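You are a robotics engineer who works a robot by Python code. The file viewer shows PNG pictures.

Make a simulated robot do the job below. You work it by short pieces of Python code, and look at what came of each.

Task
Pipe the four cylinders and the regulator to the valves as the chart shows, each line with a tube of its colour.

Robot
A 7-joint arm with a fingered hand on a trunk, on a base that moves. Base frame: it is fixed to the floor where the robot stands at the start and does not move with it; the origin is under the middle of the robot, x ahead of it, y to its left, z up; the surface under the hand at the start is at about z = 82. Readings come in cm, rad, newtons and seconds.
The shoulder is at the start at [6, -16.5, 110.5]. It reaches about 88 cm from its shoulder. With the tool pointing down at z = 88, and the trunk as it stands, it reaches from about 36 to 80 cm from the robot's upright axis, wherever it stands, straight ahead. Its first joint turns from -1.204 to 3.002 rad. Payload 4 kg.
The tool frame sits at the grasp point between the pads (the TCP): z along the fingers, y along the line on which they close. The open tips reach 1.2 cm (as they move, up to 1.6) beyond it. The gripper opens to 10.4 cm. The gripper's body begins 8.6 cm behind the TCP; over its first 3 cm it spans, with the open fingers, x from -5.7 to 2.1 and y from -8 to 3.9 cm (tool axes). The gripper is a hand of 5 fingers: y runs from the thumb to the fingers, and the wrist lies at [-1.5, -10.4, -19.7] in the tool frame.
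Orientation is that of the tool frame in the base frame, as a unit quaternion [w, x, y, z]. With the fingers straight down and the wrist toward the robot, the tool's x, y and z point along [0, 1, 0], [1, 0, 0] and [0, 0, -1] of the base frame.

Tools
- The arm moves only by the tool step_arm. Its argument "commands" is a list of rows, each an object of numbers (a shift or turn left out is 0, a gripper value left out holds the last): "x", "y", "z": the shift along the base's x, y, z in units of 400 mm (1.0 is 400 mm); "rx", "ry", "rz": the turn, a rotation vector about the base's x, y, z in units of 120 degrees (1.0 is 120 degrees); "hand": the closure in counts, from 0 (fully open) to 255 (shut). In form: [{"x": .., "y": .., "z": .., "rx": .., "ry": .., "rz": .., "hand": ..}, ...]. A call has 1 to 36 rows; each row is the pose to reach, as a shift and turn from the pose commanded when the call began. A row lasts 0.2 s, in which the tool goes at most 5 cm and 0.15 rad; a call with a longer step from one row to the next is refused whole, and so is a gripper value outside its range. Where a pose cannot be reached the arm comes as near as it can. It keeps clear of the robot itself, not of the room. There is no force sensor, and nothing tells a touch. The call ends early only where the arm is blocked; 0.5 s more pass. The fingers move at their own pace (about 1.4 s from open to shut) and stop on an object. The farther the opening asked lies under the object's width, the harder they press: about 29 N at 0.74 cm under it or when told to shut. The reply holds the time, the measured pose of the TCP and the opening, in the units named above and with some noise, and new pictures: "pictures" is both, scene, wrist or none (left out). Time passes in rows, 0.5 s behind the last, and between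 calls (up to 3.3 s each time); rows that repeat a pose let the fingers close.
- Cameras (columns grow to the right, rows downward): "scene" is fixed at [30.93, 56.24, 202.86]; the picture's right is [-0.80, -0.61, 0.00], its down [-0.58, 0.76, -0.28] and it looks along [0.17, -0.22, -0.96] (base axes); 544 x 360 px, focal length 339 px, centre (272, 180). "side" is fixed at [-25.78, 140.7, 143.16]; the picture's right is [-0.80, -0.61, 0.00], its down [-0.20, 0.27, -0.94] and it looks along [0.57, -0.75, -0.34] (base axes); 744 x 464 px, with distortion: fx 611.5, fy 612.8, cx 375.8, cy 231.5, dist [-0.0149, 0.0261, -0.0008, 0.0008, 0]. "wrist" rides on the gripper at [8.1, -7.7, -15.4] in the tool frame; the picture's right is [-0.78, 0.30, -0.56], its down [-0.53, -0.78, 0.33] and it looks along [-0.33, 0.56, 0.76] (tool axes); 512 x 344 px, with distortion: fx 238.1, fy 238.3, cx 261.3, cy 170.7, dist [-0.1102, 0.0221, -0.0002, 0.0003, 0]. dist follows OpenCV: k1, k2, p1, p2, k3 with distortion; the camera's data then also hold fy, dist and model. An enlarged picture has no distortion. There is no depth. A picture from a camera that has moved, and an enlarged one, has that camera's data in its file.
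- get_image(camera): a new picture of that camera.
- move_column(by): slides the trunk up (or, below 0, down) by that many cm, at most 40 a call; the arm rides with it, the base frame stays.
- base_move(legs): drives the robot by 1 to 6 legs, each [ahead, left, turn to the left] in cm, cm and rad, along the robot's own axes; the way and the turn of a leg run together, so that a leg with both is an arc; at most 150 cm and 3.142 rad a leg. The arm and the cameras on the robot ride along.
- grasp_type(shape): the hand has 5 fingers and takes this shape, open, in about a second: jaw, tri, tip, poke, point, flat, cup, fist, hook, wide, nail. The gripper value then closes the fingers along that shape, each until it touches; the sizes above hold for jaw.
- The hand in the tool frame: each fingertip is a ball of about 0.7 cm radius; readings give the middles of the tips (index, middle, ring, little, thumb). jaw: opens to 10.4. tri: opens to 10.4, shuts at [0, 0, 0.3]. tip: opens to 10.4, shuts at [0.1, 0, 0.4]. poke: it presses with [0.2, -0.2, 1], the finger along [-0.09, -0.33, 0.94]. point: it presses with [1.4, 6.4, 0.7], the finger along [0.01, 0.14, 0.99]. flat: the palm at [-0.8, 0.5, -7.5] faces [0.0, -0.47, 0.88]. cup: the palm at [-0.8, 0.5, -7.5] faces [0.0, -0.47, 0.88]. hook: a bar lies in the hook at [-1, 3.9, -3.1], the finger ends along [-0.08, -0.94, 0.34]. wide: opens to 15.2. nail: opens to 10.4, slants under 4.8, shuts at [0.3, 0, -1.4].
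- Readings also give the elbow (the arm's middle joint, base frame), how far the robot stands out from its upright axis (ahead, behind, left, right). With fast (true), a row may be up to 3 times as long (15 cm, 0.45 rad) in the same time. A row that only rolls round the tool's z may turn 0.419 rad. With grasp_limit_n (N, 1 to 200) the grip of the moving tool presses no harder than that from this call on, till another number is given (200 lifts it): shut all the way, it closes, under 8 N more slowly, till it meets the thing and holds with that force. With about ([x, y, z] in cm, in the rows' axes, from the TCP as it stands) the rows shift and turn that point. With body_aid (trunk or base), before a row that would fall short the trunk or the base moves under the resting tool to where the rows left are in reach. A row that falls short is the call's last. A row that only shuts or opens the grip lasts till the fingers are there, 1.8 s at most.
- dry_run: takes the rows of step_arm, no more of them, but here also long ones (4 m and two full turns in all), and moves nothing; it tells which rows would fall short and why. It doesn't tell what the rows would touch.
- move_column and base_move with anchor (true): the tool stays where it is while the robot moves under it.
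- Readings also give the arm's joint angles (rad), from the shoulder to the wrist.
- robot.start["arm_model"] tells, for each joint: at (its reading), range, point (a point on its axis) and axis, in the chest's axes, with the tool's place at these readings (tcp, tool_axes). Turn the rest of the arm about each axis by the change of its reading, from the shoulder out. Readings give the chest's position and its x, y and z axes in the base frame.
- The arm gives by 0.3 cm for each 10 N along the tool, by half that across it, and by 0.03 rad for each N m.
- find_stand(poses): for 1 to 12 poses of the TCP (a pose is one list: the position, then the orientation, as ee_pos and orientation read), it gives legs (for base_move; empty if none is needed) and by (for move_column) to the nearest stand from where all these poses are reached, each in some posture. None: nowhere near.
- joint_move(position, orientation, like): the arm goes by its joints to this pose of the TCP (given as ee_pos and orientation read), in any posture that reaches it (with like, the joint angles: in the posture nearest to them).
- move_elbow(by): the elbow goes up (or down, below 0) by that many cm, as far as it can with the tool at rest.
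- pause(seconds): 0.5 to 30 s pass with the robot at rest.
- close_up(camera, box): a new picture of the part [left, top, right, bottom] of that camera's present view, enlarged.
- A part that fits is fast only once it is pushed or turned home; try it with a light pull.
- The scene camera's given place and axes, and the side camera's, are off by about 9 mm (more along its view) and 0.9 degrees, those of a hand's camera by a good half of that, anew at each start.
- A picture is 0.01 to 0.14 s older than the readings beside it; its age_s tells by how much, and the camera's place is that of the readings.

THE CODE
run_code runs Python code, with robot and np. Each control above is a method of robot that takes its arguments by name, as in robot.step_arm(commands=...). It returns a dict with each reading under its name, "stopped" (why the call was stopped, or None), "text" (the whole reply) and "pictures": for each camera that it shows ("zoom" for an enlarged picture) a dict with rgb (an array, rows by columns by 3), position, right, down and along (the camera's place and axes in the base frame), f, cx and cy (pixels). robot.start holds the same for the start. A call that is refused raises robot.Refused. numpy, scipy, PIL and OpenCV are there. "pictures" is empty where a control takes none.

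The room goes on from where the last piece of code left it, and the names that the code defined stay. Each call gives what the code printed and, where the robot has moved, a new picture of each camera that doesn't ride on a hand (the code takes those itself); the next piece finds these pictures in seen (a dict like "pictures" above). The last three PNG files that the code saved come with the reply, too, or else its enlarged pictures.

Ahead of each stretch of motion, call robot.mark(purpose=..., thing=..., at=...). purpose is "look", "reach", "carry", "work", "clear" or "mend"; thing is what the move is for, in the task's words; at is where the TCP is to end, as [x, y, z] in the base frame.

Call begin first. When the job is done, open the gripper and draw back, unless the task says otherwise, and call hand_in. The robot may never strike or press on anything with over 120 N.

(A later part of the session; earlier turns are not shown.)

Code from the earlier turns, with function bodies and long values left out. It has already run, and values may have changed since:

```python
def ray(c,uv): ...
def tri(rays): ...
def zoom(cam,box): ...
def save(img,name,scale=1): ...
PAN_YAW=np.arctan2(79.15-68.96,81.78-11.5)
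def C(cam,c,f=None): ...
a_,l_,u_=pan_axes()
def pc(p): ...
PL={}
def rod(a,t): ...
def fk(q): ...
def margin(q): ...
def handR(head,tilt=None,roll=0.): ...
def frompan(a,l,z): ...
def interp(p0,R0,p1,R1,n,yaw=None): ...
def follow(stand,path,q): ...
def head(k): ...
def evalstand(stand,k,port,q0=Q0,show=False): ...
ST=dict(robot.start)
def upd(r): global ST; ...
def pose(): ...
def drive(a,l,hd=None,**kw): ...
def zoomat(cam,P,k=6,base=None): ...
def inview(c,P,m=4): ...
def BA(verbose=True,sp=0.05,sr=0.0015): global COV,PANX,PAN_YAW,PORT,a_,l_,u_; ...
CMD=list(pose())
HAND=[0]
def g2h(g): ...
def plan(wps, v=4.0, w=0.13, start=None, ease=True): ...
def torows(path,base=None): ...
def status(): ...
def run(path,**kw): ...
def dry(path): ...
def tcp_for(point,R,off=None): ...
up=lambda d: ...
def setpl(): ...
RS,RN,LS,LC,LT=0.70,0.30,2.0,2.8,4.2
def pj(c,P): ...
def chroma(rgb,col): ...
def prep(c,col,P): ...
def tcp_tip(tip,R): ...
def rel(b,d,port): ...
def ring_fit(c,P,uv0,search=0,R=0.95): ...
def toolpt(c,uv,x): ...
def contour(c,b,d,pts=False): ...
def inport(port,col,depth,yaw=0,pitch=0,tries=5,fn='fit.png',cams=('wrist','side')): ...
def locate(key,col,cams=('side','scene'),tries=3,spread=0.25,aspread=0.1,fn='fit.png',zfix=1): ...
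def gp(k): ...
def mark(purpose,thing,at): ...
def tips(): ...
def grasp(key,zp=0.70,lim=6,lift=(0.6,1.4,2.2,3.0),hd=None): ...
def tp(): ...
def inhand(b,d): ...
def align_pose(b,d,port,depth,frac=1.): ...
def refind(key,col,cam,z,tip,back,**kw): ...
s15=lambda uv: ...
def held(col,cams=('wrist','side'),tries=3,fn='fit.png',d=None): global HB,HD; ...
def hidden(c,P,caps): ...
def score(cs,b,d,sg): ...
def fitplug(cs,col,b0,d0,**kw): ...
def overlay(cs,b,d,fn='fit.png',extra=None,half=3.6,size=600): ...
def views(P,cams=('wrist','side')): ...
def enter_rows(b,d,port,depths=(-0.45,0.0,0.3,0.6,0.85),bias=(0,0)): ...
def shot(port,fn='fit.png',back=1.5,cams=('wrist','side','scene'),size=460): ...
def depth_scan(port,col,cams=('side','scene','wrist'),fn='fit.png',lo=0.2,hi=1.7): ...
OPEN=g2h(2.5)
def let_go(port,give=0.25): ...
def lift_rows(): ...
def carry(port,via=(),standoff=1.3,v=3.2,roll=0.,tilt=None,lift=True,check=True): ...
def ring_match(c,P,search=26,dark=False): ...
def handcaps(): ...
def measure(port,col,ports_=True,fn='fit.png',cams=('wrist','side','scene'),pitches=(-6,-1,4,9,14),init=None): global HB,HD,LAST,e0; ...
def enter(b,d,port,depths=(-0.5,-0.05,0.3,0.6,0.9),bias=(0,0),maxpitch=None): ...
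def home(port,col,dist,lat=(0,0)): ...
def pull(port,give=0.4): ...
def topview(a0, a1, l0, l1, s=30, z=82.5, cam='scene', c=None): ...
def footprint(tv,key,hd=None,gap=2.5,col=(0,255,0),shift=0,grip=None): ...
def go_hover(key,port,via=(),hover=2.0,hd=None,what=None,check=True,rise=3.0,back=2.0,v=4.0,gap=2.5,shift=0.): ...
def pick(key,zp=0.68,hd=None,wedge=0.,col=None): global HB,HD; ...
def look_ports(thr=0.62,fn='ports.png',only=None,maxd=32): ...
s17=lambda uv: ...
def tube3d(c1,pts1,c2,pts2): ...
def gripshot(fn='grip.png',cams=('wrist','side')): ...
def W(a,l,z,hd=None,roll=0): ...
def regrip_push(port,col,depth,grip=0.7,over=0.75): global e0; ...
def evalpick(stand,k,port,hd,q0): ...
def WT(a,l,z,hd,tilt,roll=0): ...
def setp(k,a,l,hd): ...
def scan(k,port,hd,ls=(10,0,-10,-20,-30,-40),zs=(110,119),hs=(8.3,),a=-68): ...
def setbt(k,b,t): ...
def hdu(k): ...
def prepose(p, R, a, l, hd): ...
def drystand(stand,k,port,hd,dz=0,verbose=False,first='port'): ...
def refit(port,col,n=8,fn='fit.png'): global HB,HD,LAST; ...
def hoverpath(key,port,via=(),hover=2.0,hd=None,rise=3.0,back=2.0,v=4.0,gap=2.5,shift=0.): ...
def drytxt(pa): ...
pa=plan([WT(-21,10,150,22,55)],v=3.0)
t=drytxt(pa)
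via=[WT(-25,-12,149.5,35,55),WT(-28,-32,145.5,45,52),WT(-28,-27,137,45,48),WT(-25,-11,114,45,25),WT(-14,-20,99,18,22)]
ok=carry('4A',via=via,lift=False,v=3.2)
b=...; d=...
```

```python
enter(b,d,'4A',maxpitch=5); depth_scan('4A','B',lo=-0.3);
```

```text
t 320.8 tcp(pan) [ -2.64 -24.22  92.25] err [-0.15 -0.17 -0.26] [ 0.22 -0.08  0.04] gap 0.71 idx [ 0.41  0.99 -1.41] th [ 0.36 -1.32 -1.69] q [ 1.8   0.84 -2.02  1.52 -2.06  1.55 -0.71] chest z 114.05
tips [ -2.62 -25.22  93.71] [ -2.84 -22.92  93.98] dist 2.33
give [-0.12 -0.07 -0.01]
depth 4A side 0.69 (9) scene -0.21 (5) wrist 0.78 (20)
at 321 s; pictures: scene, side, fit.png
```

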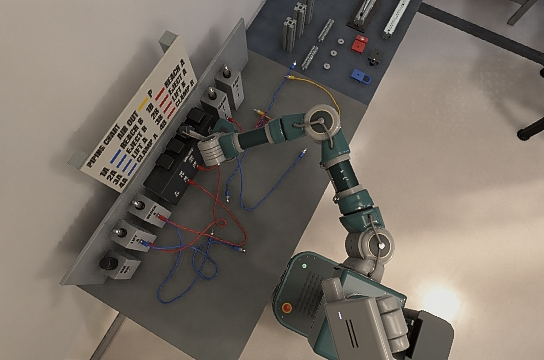

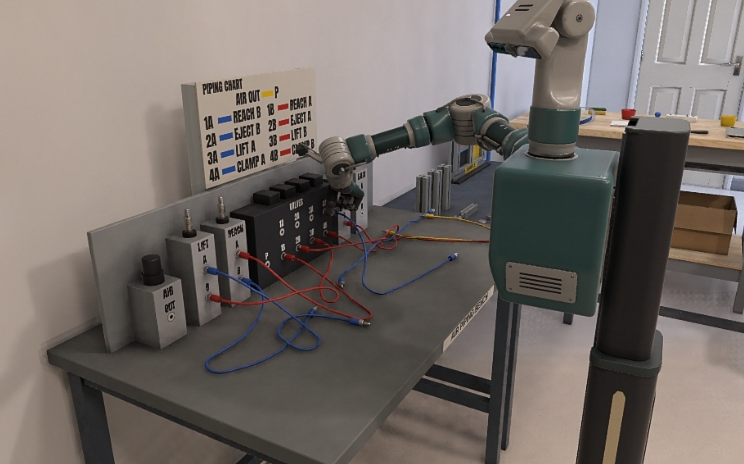

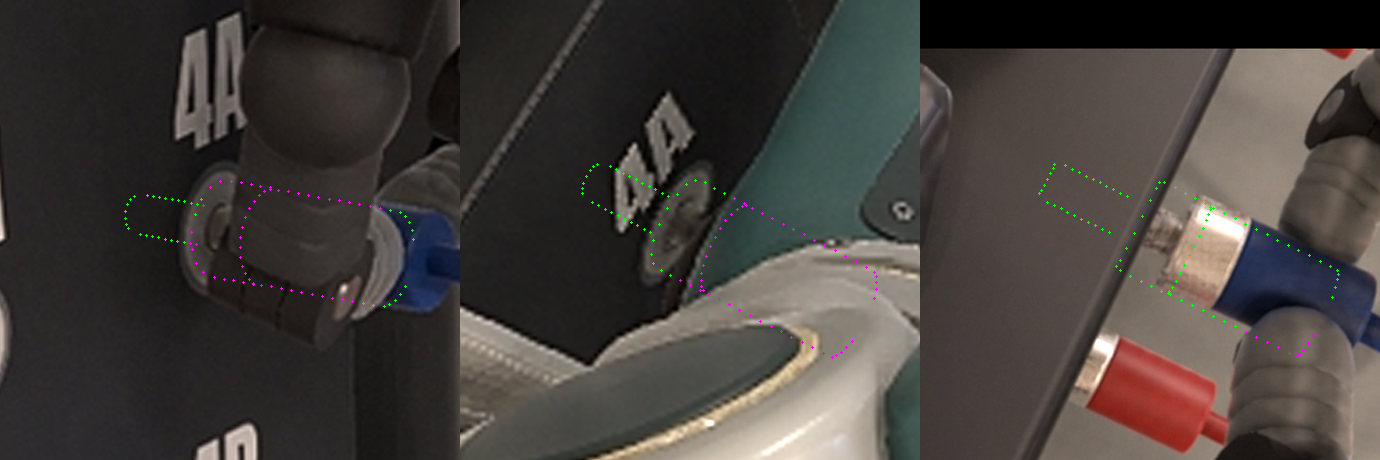

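```python
o,g=home('4A','B',1.3,(0,-0.05))
```

```text
t 322.5 tcp(pan) [ -1.58 -24.19  92.23] err [-0.39 -0.18 -0.23] [ 0.01 -0.1  -0.11] gap 0.65 idx [ 0.25  1.04 -1.37] th [ 0.03 -1.2  -1.58] q [ 1.79  0.81 -2.01  1.47 -2.06  1.53 -0.73] chest z 114.14
tips [ -1.71 -25.24  93.61] [ -2.06 -23.01  93.75] dist 2.26
give [-0.37 -0.04  0.02]
depth 4A side 1.37 (14) scene 0.20 (0) wrist 1.25 (16)
at 322 s; pictures: scene, side, fit.png
```

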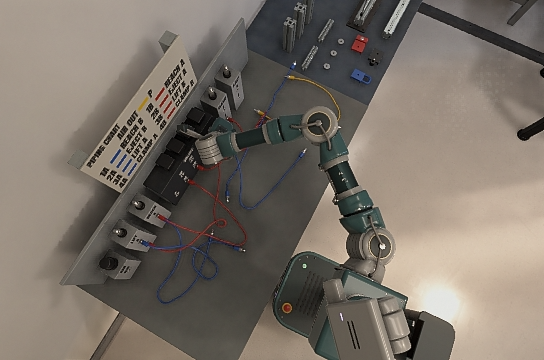

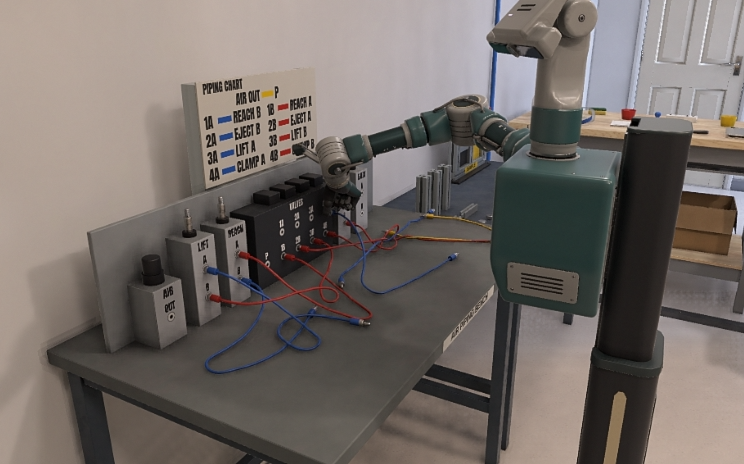

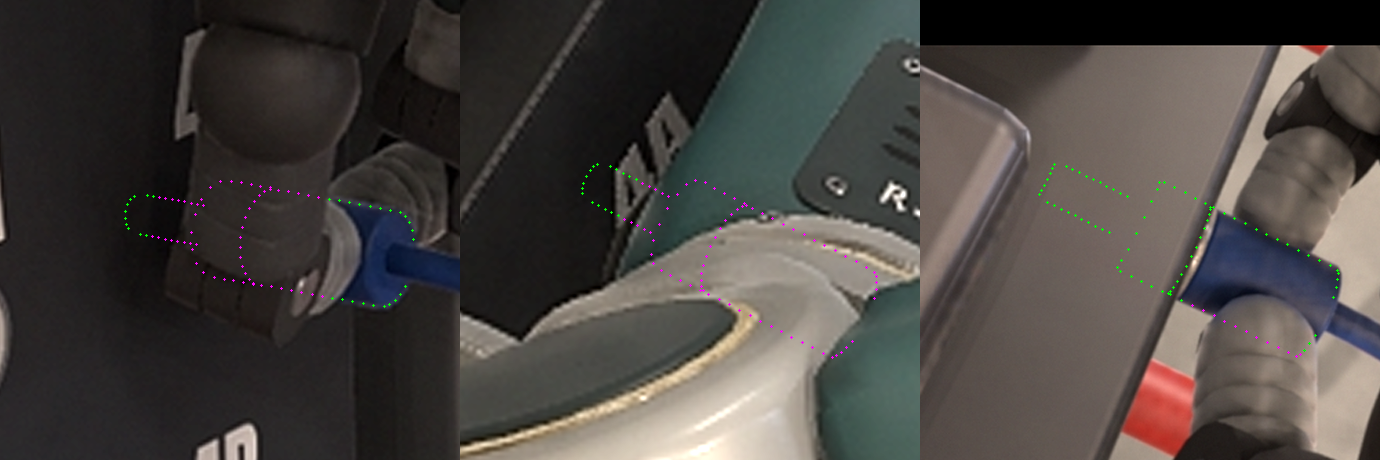

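```python
pull('4A',0.5); o=depth_scan('4A','B',cams=('side',),fn='d.png')
setbt('B3b',(-30.9,-34.3),(-30.7,-38.5)); locate('B3b','B',fn='f2.png')
if o[0][1]>1.25:
    ok=go_hover('B3b','4A',via=[W(-14,-27,97,-15)],gap=2.4,what='blue tube, second plug')
    if ok:
        locate('B3b','B',cams=('wrist','side')); depth_scan('4A','B',cams=('side','scene'),fn='d.png')
```

```text
t 323.3 tcp(pan) [ -1.95 -24.06  92.31] err [ 0.12  0.03 -0.15] [ 0.24 -0.33  0.05] gap 0.66 idx [ 0.25  1.04 -1.37] th [ 0.39 -1.29 -1.44] q [ 1.8   0.83 -2.01  1.51 -2.07  1.54 -0.72] chest z 114.11
give [0.17 0.1  0.1 ]
depth 4A side 1.43 (13)
B3b score 63 back [-30.92 -34.53  82.7 ] head -82.4 pitch 0.0
t 327.4 tcp(pan) [-31.   -35.42  82.94] err [-0.    0.24 -0.31] [0.   0.25 0.05] gap 2.39 idx [ 0.16  1.96 -1.26] th [ 0.29 -1.98 -1.57] q [ 1.84  1.22 -2.29  1.76 -1.48  1.83  0.71] chest z 113.54
B3b score 31 back [-30.82 -34.49  82.7 ] head -86.0 pitch 0.0
depth 4A side 1.34 (36) scene 1.34 (40)
at 327 s; pictures: scene, side, f2.png, fit.png, d.png
```

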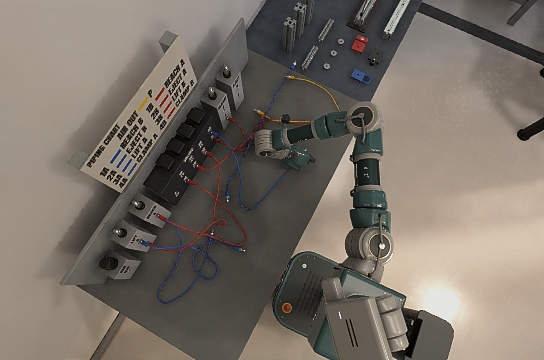

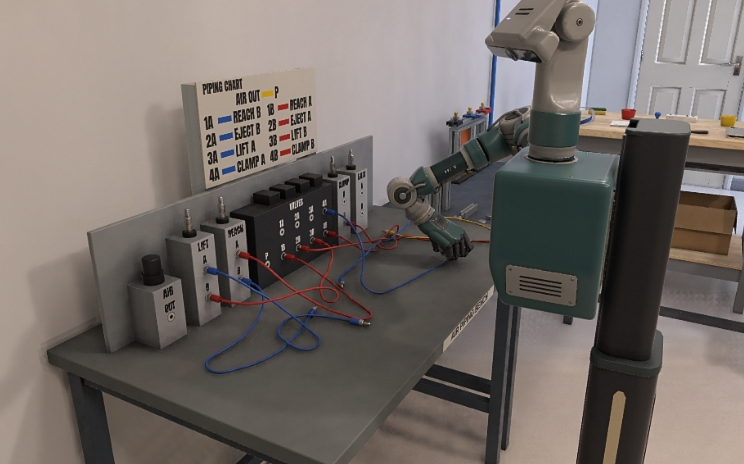

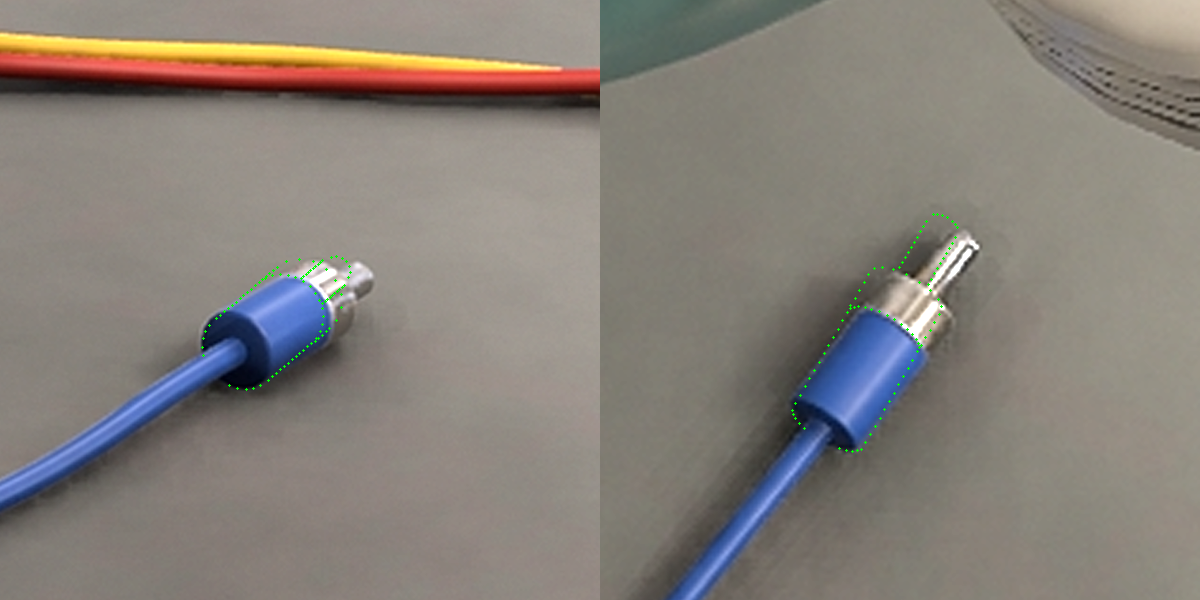

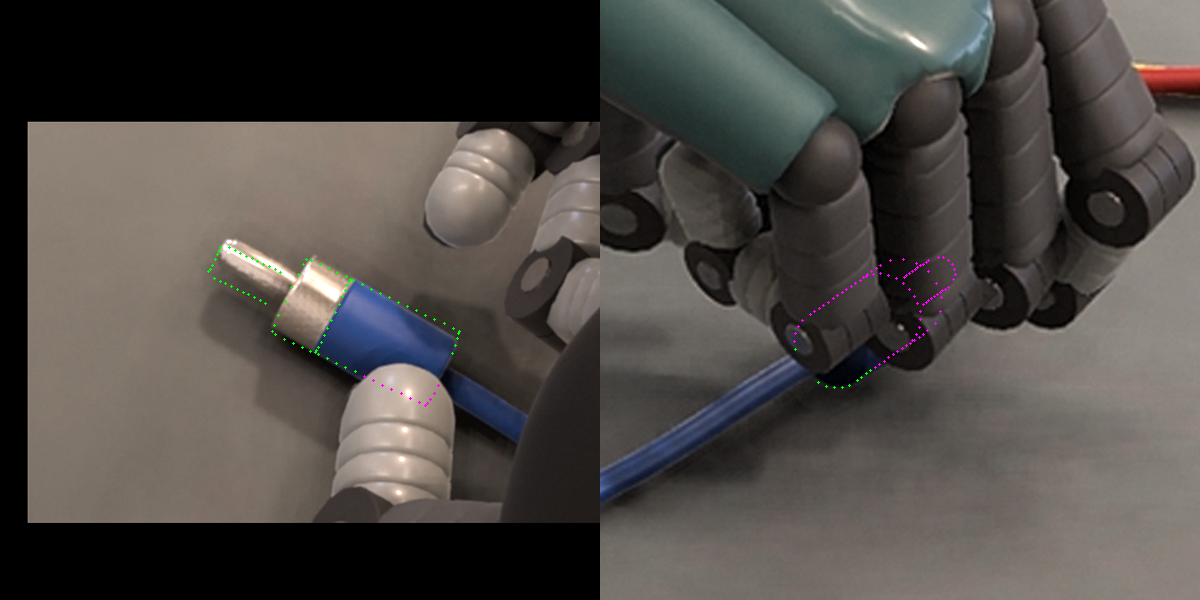

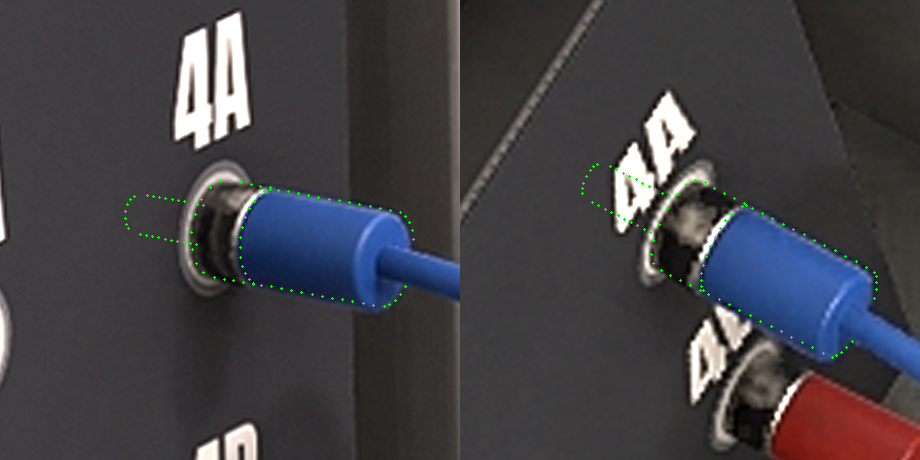

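```python
setp('B3b',-30.85,-34.5,-89); locate('B3b','B',cams=('wrist',),tries=6,fn='f2.png')
keep=PL['B3b']
locate('B3b','B',cams=('wrist','side','scene'),tries=4,spread=0.1,zfix=None); print(pc(keep[1]))
```

```text
B3b score 43 back [-30.65 -34.48  82.7 ] head -91.4 pitch 0.0
B3b score 55 back [-30.69 -34.47  82.65] head -92.0 pitch -1.9
[-30.65 -34.48  82.7 ]
at 327 s; pictures: f2.png, fit.png
```

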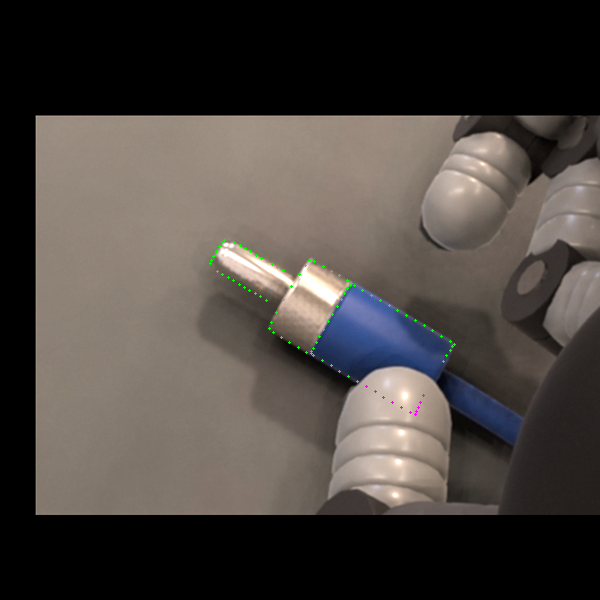

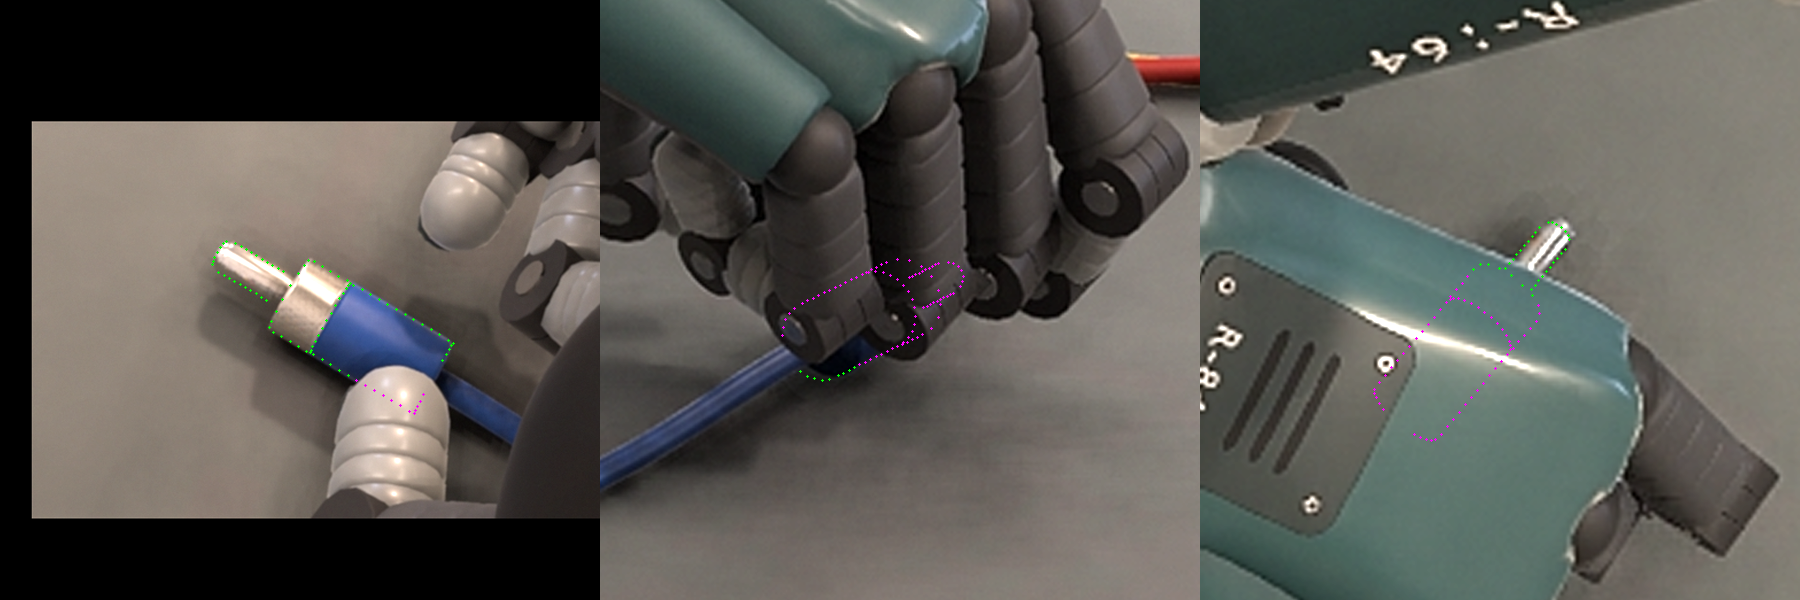

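```python
setp('B3b',-30.7,-34.47,-91.7)
dist=pick('B3b',col='B')
```

```text
t 329.7 tcp(pan) [-31.01 -35.84  81.2 ] err [ 0.02 -0.28 -0.03] [-0.1  -0.26 -0.07] gap 1.05 idx [ 0.43  1.07 -1.36] th [ 0.32 -1.33 -1.6 ] q [ 1.78  1.2  -2.28  1.66 -1.4   1.77  0.78] chest z 113.54
tips [-32.05 -35.54  82.62] [-29.66 -35.77  82.81] dist 2.41
at 330 s; pictures: scene, side, grip.png
```

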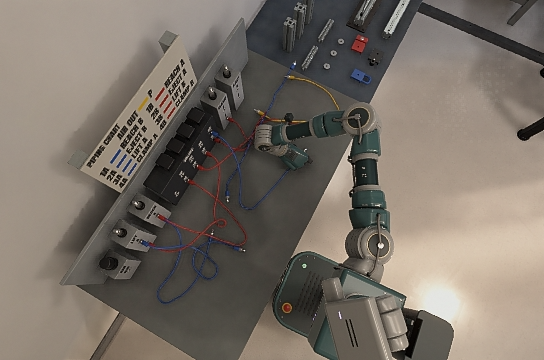

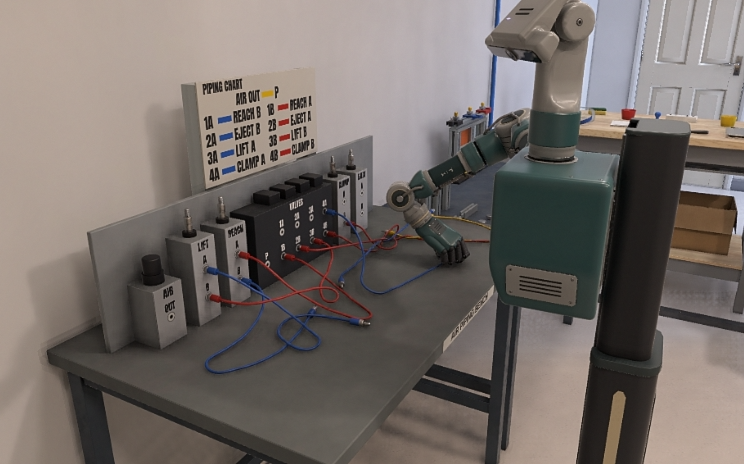

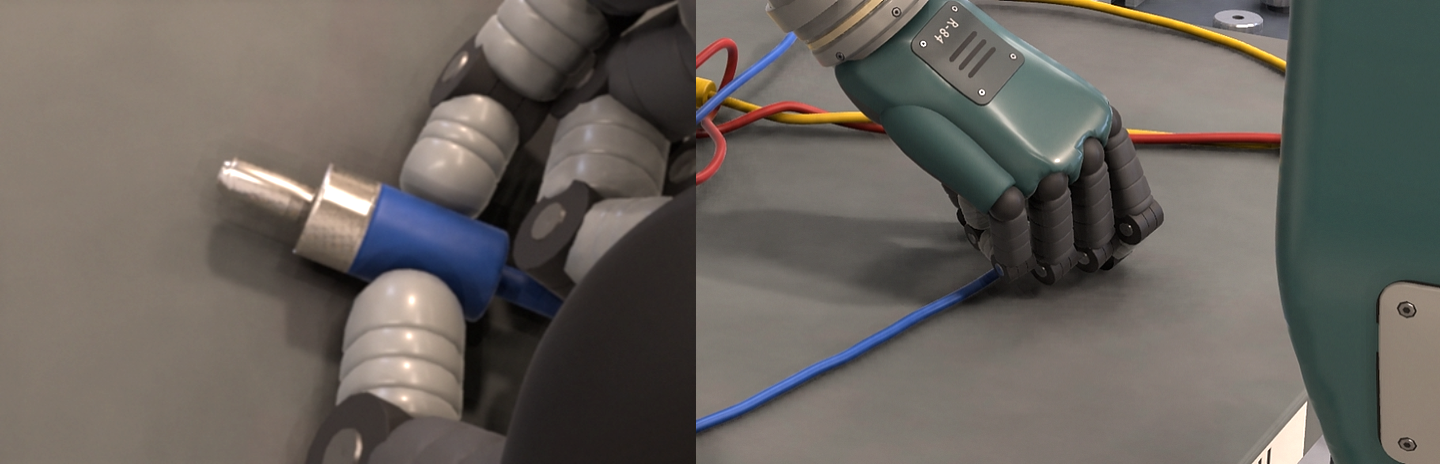

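```python
ok=carry('CLAMPA',via=[W(-27,-44,90,-60),W(-15,-41,95.5,-12)])
if ok:
    b,d=measure('CLAMPA','B',pitches=(-1,4,9,14,20))
```

```text
t 334.1 tcp(pan) [ -4.53 -33.77  92.16] err [-0.1  -0.21  0.13] [ 0.36 -0.05  0.1 ] gap 0.79 idx [ 0.3   1.02 -1.37] th [ 0.3  -1.34 -1.56] q [ 1.9   1.06 -2.13  1.59 -2.15  1.42 -0.73] chest z 113.54
tips [ -4.77 -34.8   93.54] [ -4.84 -32.44  93.73] dist 2.37
ports: CLAMPA(0.02,0.04;0.74) EJECTA(0.02,0.05;0.77) EJECTB(0.04,0.01;0.77)
BA cost 33.0 n 119 panel [72.84 52.91] 8.26 87.49 +- [0.04 0.04 0.   0.08]
  cands [(67, array([-1.63, -0.22,  0.06])), (50, array([-1.61, -0.43, -0.01])), (50, array([-1.61, -0.43, -0.01])), (50, array([-1.61, -0.44, -0.02]))]
score 66 tip a,l,u [-1.63 -0.22  0.07]  yaw -0.2 pitch 2.8 in hand [-0.03 -0.08 -1.32] [0.94 0.01 0.33]
at 334 s; pictures: scene, side, ports.png, fit.png
```

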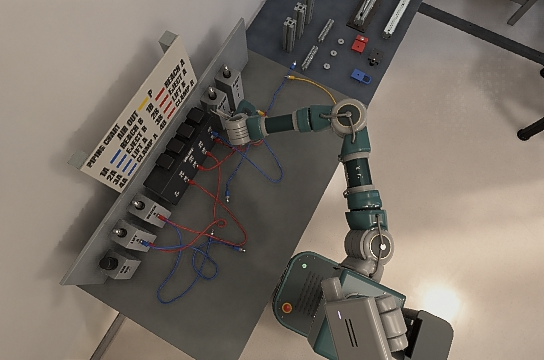

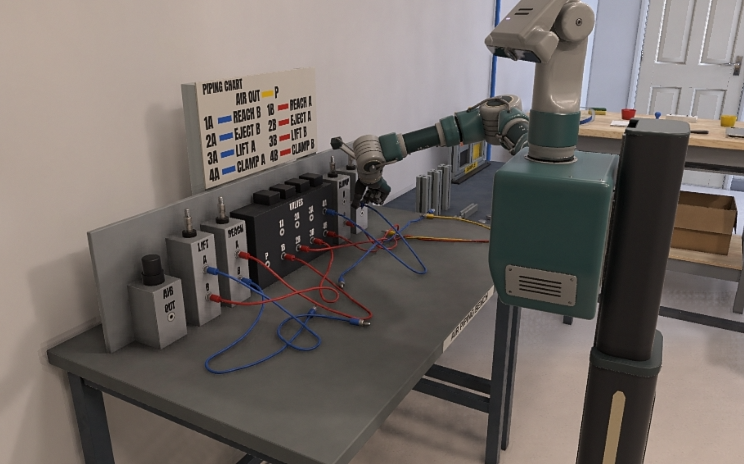

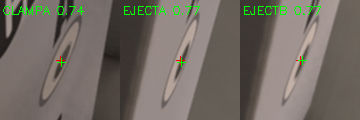

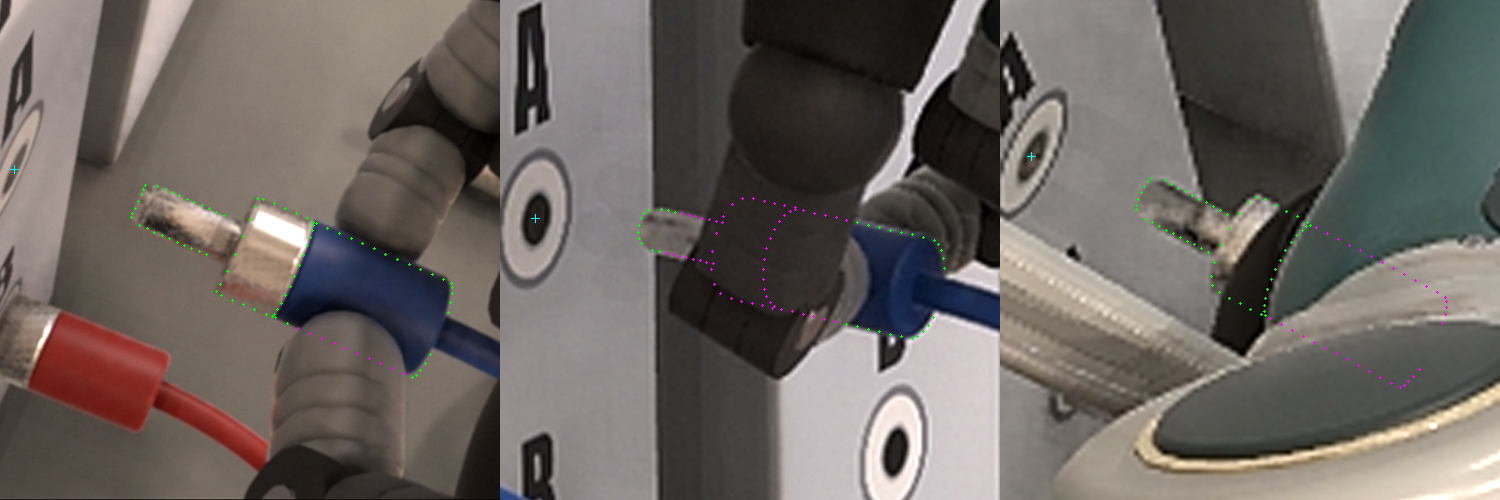

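```python
enter(b,d,'CLAMPA',maxpitch=0); o=depth_scan('CLAMPA','B',lo=-0.3,fn='d0.png')
if 0.5<o[2][1]<1.0 and o[2][0]>15 and 0.45<o[0][1]<1.05:
    o,g=home('CLAMPA','B',1.3,(0,0))
```

```text
t 335.6 tcp(pan) [ -2.08 -33.66  92.32] err [-0.17 -0.32  0.19] [ 0.39 -0.05 -0.24] gap 0.79 idx [ 0.46  1.03 -1.38] th [ 0.26 -1.22 -1.44] q [ 1.87  0.99 -2.12  1.48 -2.13  1.39 -0.77] chest z 113.54
tips [ -2.17 -34.7   93.76] [ -2.38 -32.45  93.76] dist 2.26
give [-0.08 -0.1   0.06]
depth CLAMPA side 0.78 (12) scene 0.18 (7) wrist 0.72 (20)
t 336.7 tcp(pan) [ -1.22 -33.69  92.3 ] err [-0.6  -0.41  0.17] [ 0.32 -0.06 -0.48] gap 0.71 idx [ 0.46  1.03 -1.38] th [ 0.11 -1.18 -1.67] q [ 1.85  0.96 -2.11  1.43 -2.11  1.37 -0.78] chest z 113.55
tips [ -1.32 -34.73  93.75] [ -1.74 -32.52  93.89] dist 2.26
give [-0.53 -0.13  0.04]
depth CLAMPA side 1.40 (13) scene 1.19 (4) wrist 1.31 (15)
at 337 s; pictures: scene, side, d0.png, fit.png
```

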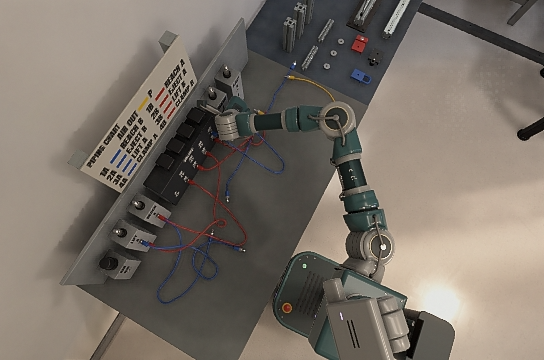

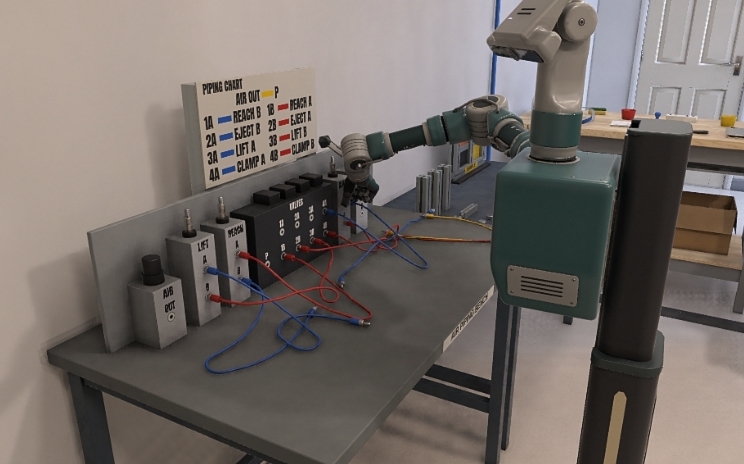

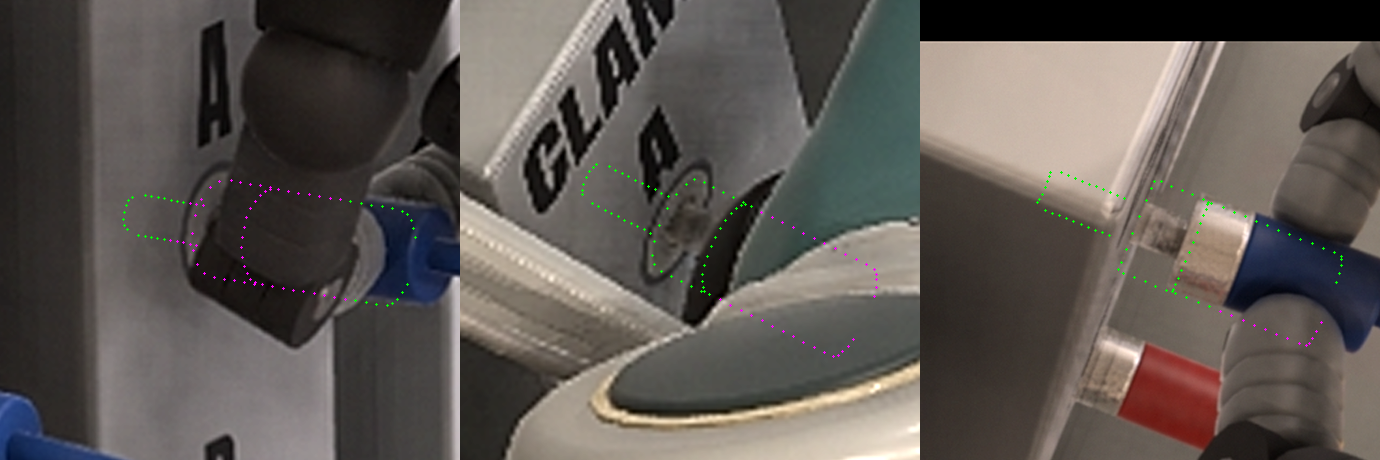

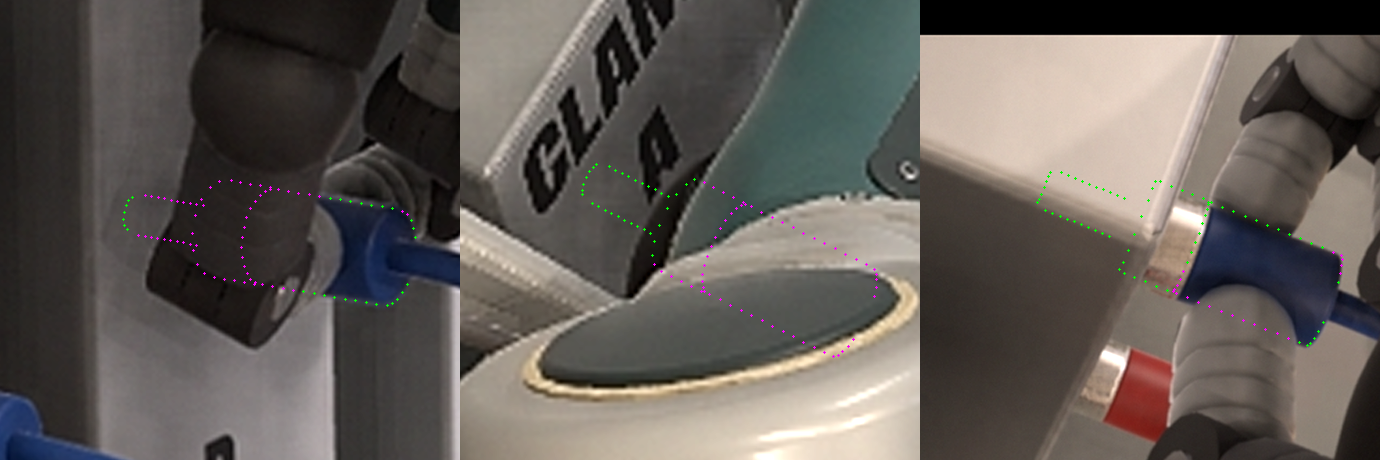

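```python
pull('CLAMPA',0.55); o=depth_scan('CLAMPA','B',cams=('side',),fn='d.png')
b=frompan(-10.2,-66.9,82.6); d=frompan(-10.3,-71,83.3)-b; d/=np.linalg.norm(d); PL['B1a']=(b+LT*d,b)
locate('B1a','B',zfix=None,tries=5,fn='f1.png')
setbt('Y2',(-13,-63.6),(-9,-62.3)); locate('Y2','Y',zfix=None,tries=5,fn='f2.png')
tv=topview(-22,2,-78,-52,s=35); footprint(tv,'B1a',gap=2.4); save(tv[0],'tv.png')
```

```text
t 337.6 tcp(pan) [ -1.37 -33.59  92.23] err [ 0.18 -0.2   0.1 ] [ 0.51 -0.15 -0.22] gap 0.7 idx [ 0.32  1.03 -1.39] th [ 0.3  -1.23 -1.64] q [ 1.86  0.98 -2.11  1.46 -2.13  1.38 -0.77] chest z 113.56
give [ 0.28 -0.03 -0.03]
depth CLAMPA side 1.46 (13)
B1a score 83 back [-10.26 -67.03  82.25] head -80.8 pitch -1.1
Y2 score 99 back [-13.39 -63.36  82.73] head 26.3 pitch 0.5
at 338 s; pictures: scene, side, f1.png, f2.png, tv.png
```

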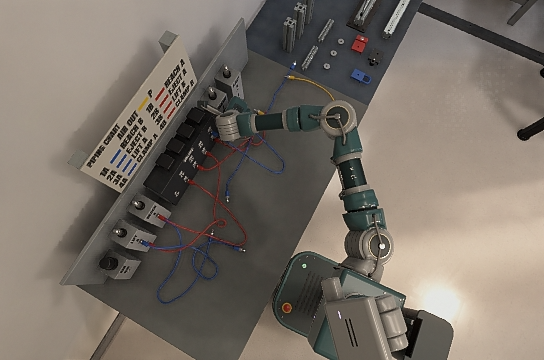

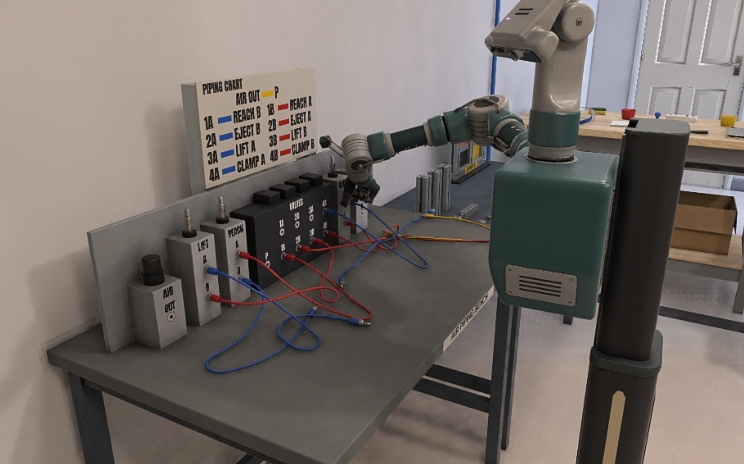

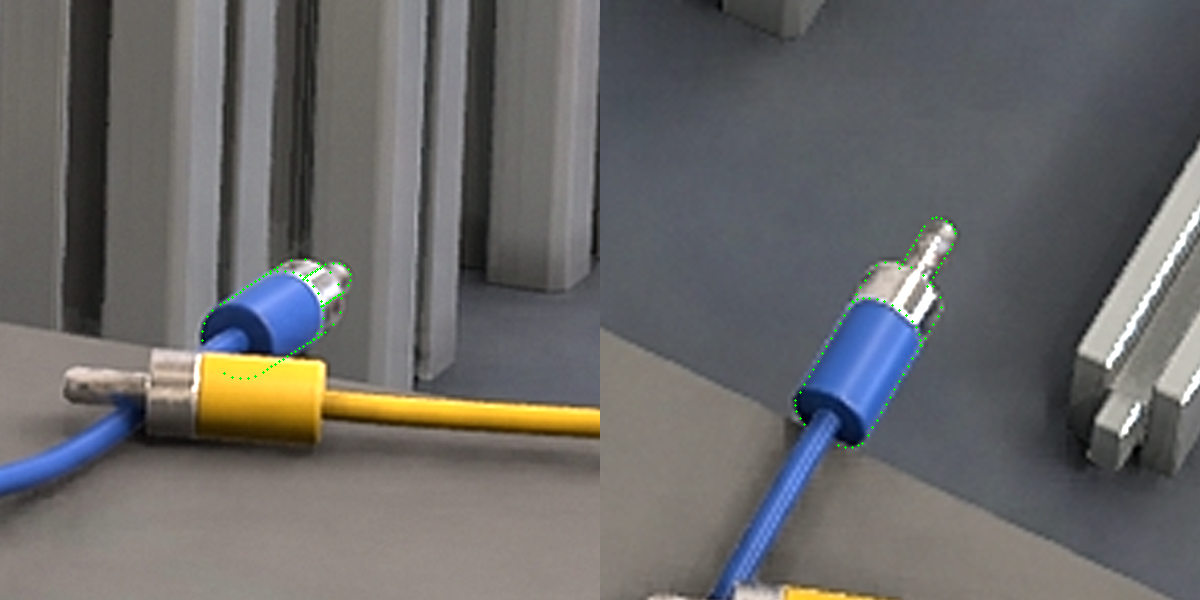

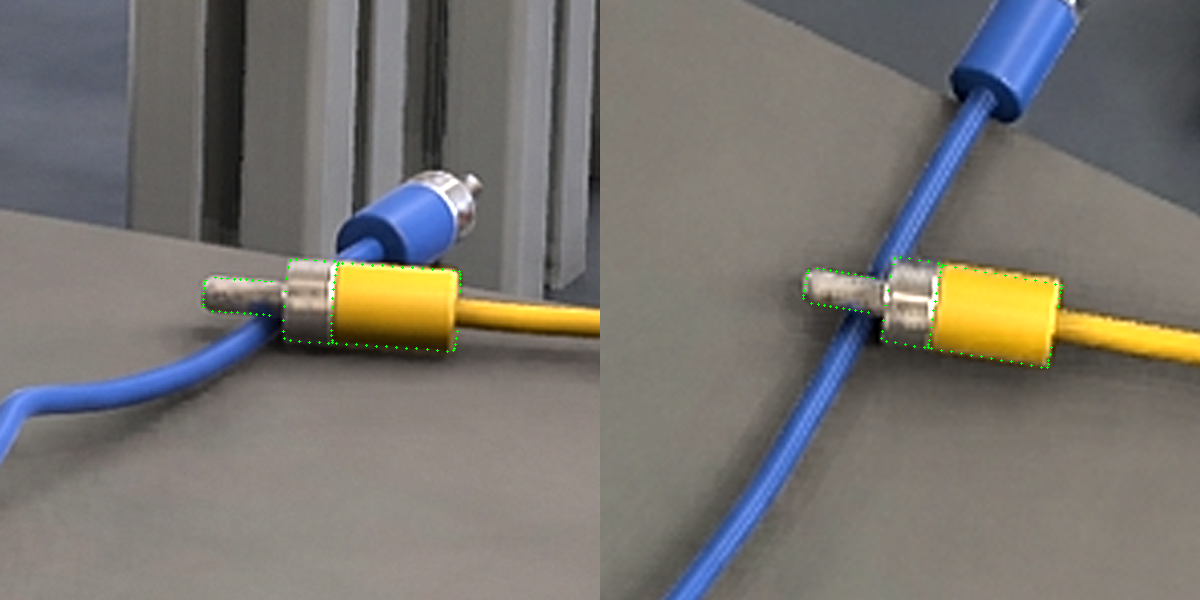

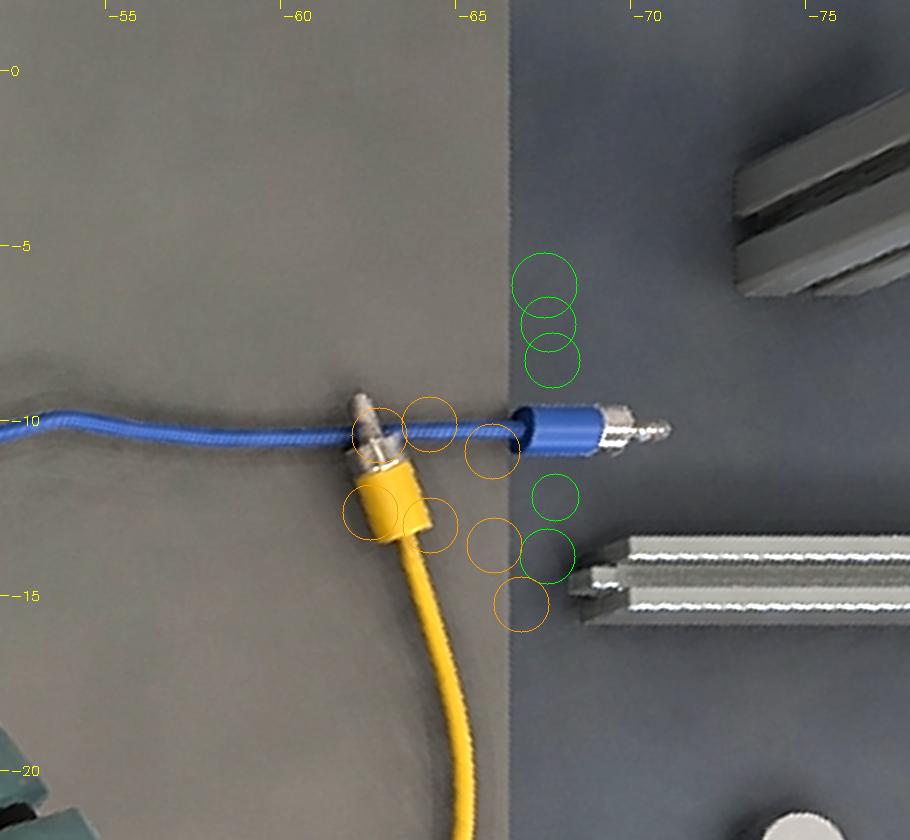

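```python
sc=robot.get_image(camera='scene')['pictures']['scene']; sd=robot.get_image(camera='side')['pictures']['side']
P_,e=tri([ray(C('scene',sc),(243,18)),ray(C('side',sd),(372,135.5))]); print('board corner',pc(P_),e)
setbt('B1b',(-13.3,-10.1),(-15.7,-6.6)); locate('B1b','B',fn='f2.png')
def drystand2(stand,k,port,hd,tilt=22,dz=0):
    Ri=handR(PAN_YAW); path=[]
    def leg(s0,s1,n):
        out=[]
        for s in np.linspace(s0,s1,n):
            R=handR(PAN_YAW+(hd-PAN_YAW)*s,np.radians(22+(tilt-22)*s)); P=PORT[port]-2*a_+(gp(k)-PORT[port]+2*a_)*s+up(4*np.sin(np.pi*s))
            p,R=prepose(tcp_for(P,R),R,*stand); out.append((p-up(dz),R,255))
        return out
    t=robot.dry_run(commands=torows(leg(0,1,7)+leg(1,0,7)[1:]))['text']
    if 'every row is in reach' in t: return 'ok'
    import re
    m=re.search(r'\(row (\d+): ([^;(]*)',t); return '%s:%s'%(m.group(1),m.group(2).replace('joint ','j').replace(' at its end ','')[:14])
setp('R3b',-34,-51.5,-148)
for hh in (-5,10,24):
  for a,l in ((-68,-18),(-68,-28),(-68,-38)):
    s_=(a,l,np.radians(hh))
    print(hh,a,l,drystand2(s_,'B1a','EJECTB',head('B1a'),13),drystand2(s_,'R3b','EJECTA',head('R3b')),drystand2(s_,'B1b','2A',head('B1b')))
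```

```text
board corner [  7.42 -61.94 105.88] [0.08330556607411824, 0.08330556607414764]
B1b score 100 back [-13.48  -9.99  82.7 ] head 132.8 pitch 0.0
-5 -68 -18 6:the arm is str ok 1:j2
-5 -68 -28 6:j4 ok 1:j2
-5 -68 -38 7:j6 ok 1:j2
10 -68 -18 7:j4 ok ok
10 -68 -28 ok ok 1:j2
10 -68 -38 ok ok 1:j2
24 -68 -18 ok ok ok
24 -68 -28 ok ok ok
24 -68 -38 ok ok 1:j2
at 338 s; pictures: scene, side, f2.png
```

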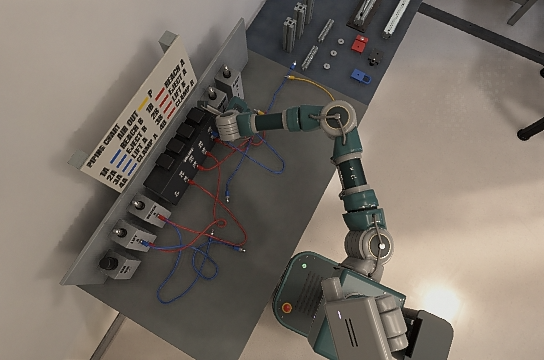

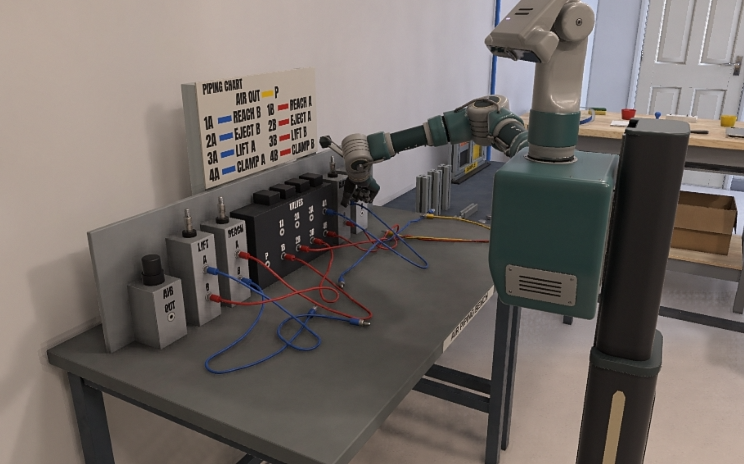

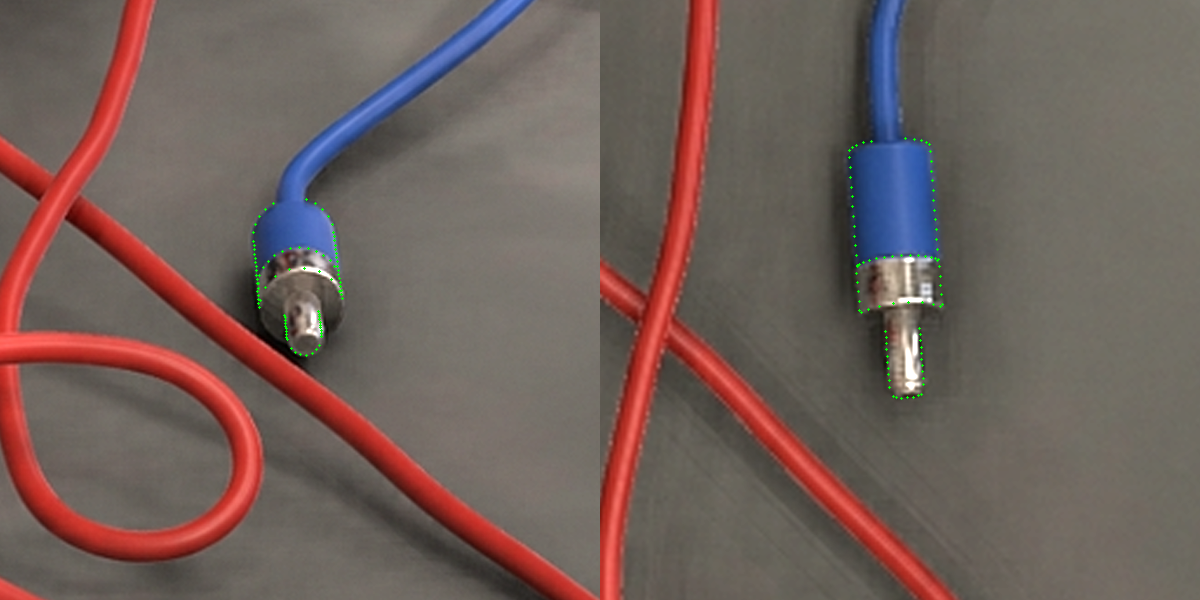

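```python
stand=(-68,-23,np.radians(24))
pt_,Rt_=WT(-14,-65,92,-62,16); pp,Rp=prepose(pt_,Rt_,*stand); print(pc(pp))
pa=let_go('CLAMPA'); st=pa[-1][:2]; HAND[0]=OPEN
pa+=plan([(st[0]+up(3)-2*a_,st[1]),W(-14,-39,97,-25),(pp,Rp,g2h(2.6))],start=st); HAND[0]=255
t=drytxt(pa); print(t)
if t=='ok':
    mark('reach','blue tube, plug at the bench edge',tcp_for(gp('B1a'),handR(np.radians(-76),np.radians(13))))
    run(pa); r=drive(*stand); CMD[:]=pose(); status()
    depth_scan('CLAMPA','B',cams=('side','scene'),fn='d.png')
    Rg=handR(np.radians(-76),np.radians(13)); p=tcp_for(gp('B1a'),Rg)
    x,y,th=ST['robot x, y, heading']; pb=plan([(p+up(4.5),Rg),(p+up(2),Rg),(p,Rg)])
    o=follow((x,y,th,ST['chest position'][2]),[(a,b) for a,b,_ in pb],np.array(ST['joint angles'])); q=o[-1][0]
    _,_,pts,axs=fk(q); Rz=rod(u_,th); c0=np.array(ST['chest position'])
    print(q,[pc(c0+Rz@v) for v in pts[3:]],Rz@axs[5],drytxt(pb))
```

```text
[-23.57 -45.92  90.52]
ok
t 341.3 tcp(pan) [-23.7  -45.95  90.65] err [-0.13 -0.05  0.13] [-0.12 -0.31 -0.16] gap 2.52 idx [ 0.32  2.07 -1.42] th [ 0.2  -1.99 -1.51] q [ 1.83  1.23 -2.06  1.36 -1.67  2.    0.1 ] chest z 113.92
leg [ -5.21 -29.02   0.21] now [-68.06 -23.17] 23.9
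t 344.0 tcp(pan) [-14.18 -65.18  90.79] err [0. 0. 0.] [0. 0. 0.] gap 2.52 idx [ 0.32  2.07 -1.42] th [ 0.2  -1.99 -1.51] q [ 1.83  1.23 -2.06  1.36 -1.67  2.    0.1 ] chest z 113.84
depth CLAMPA side 1.34 (40) scene 1.34 (42)
[ 1.4   0.97 -1.87  0.68 -1.56  1.85 -0.07] [array([-30.82, -57.79, 109.9 ]), array([-21.1 , -60.22, 106.98]), array([ -0.64, -61.27,  99.64]), array([ -3.83, -62.59,  95.36])] [-0.18  0.95 -0.26] ok
at 344 s; pictures: scene, side, d.png
```

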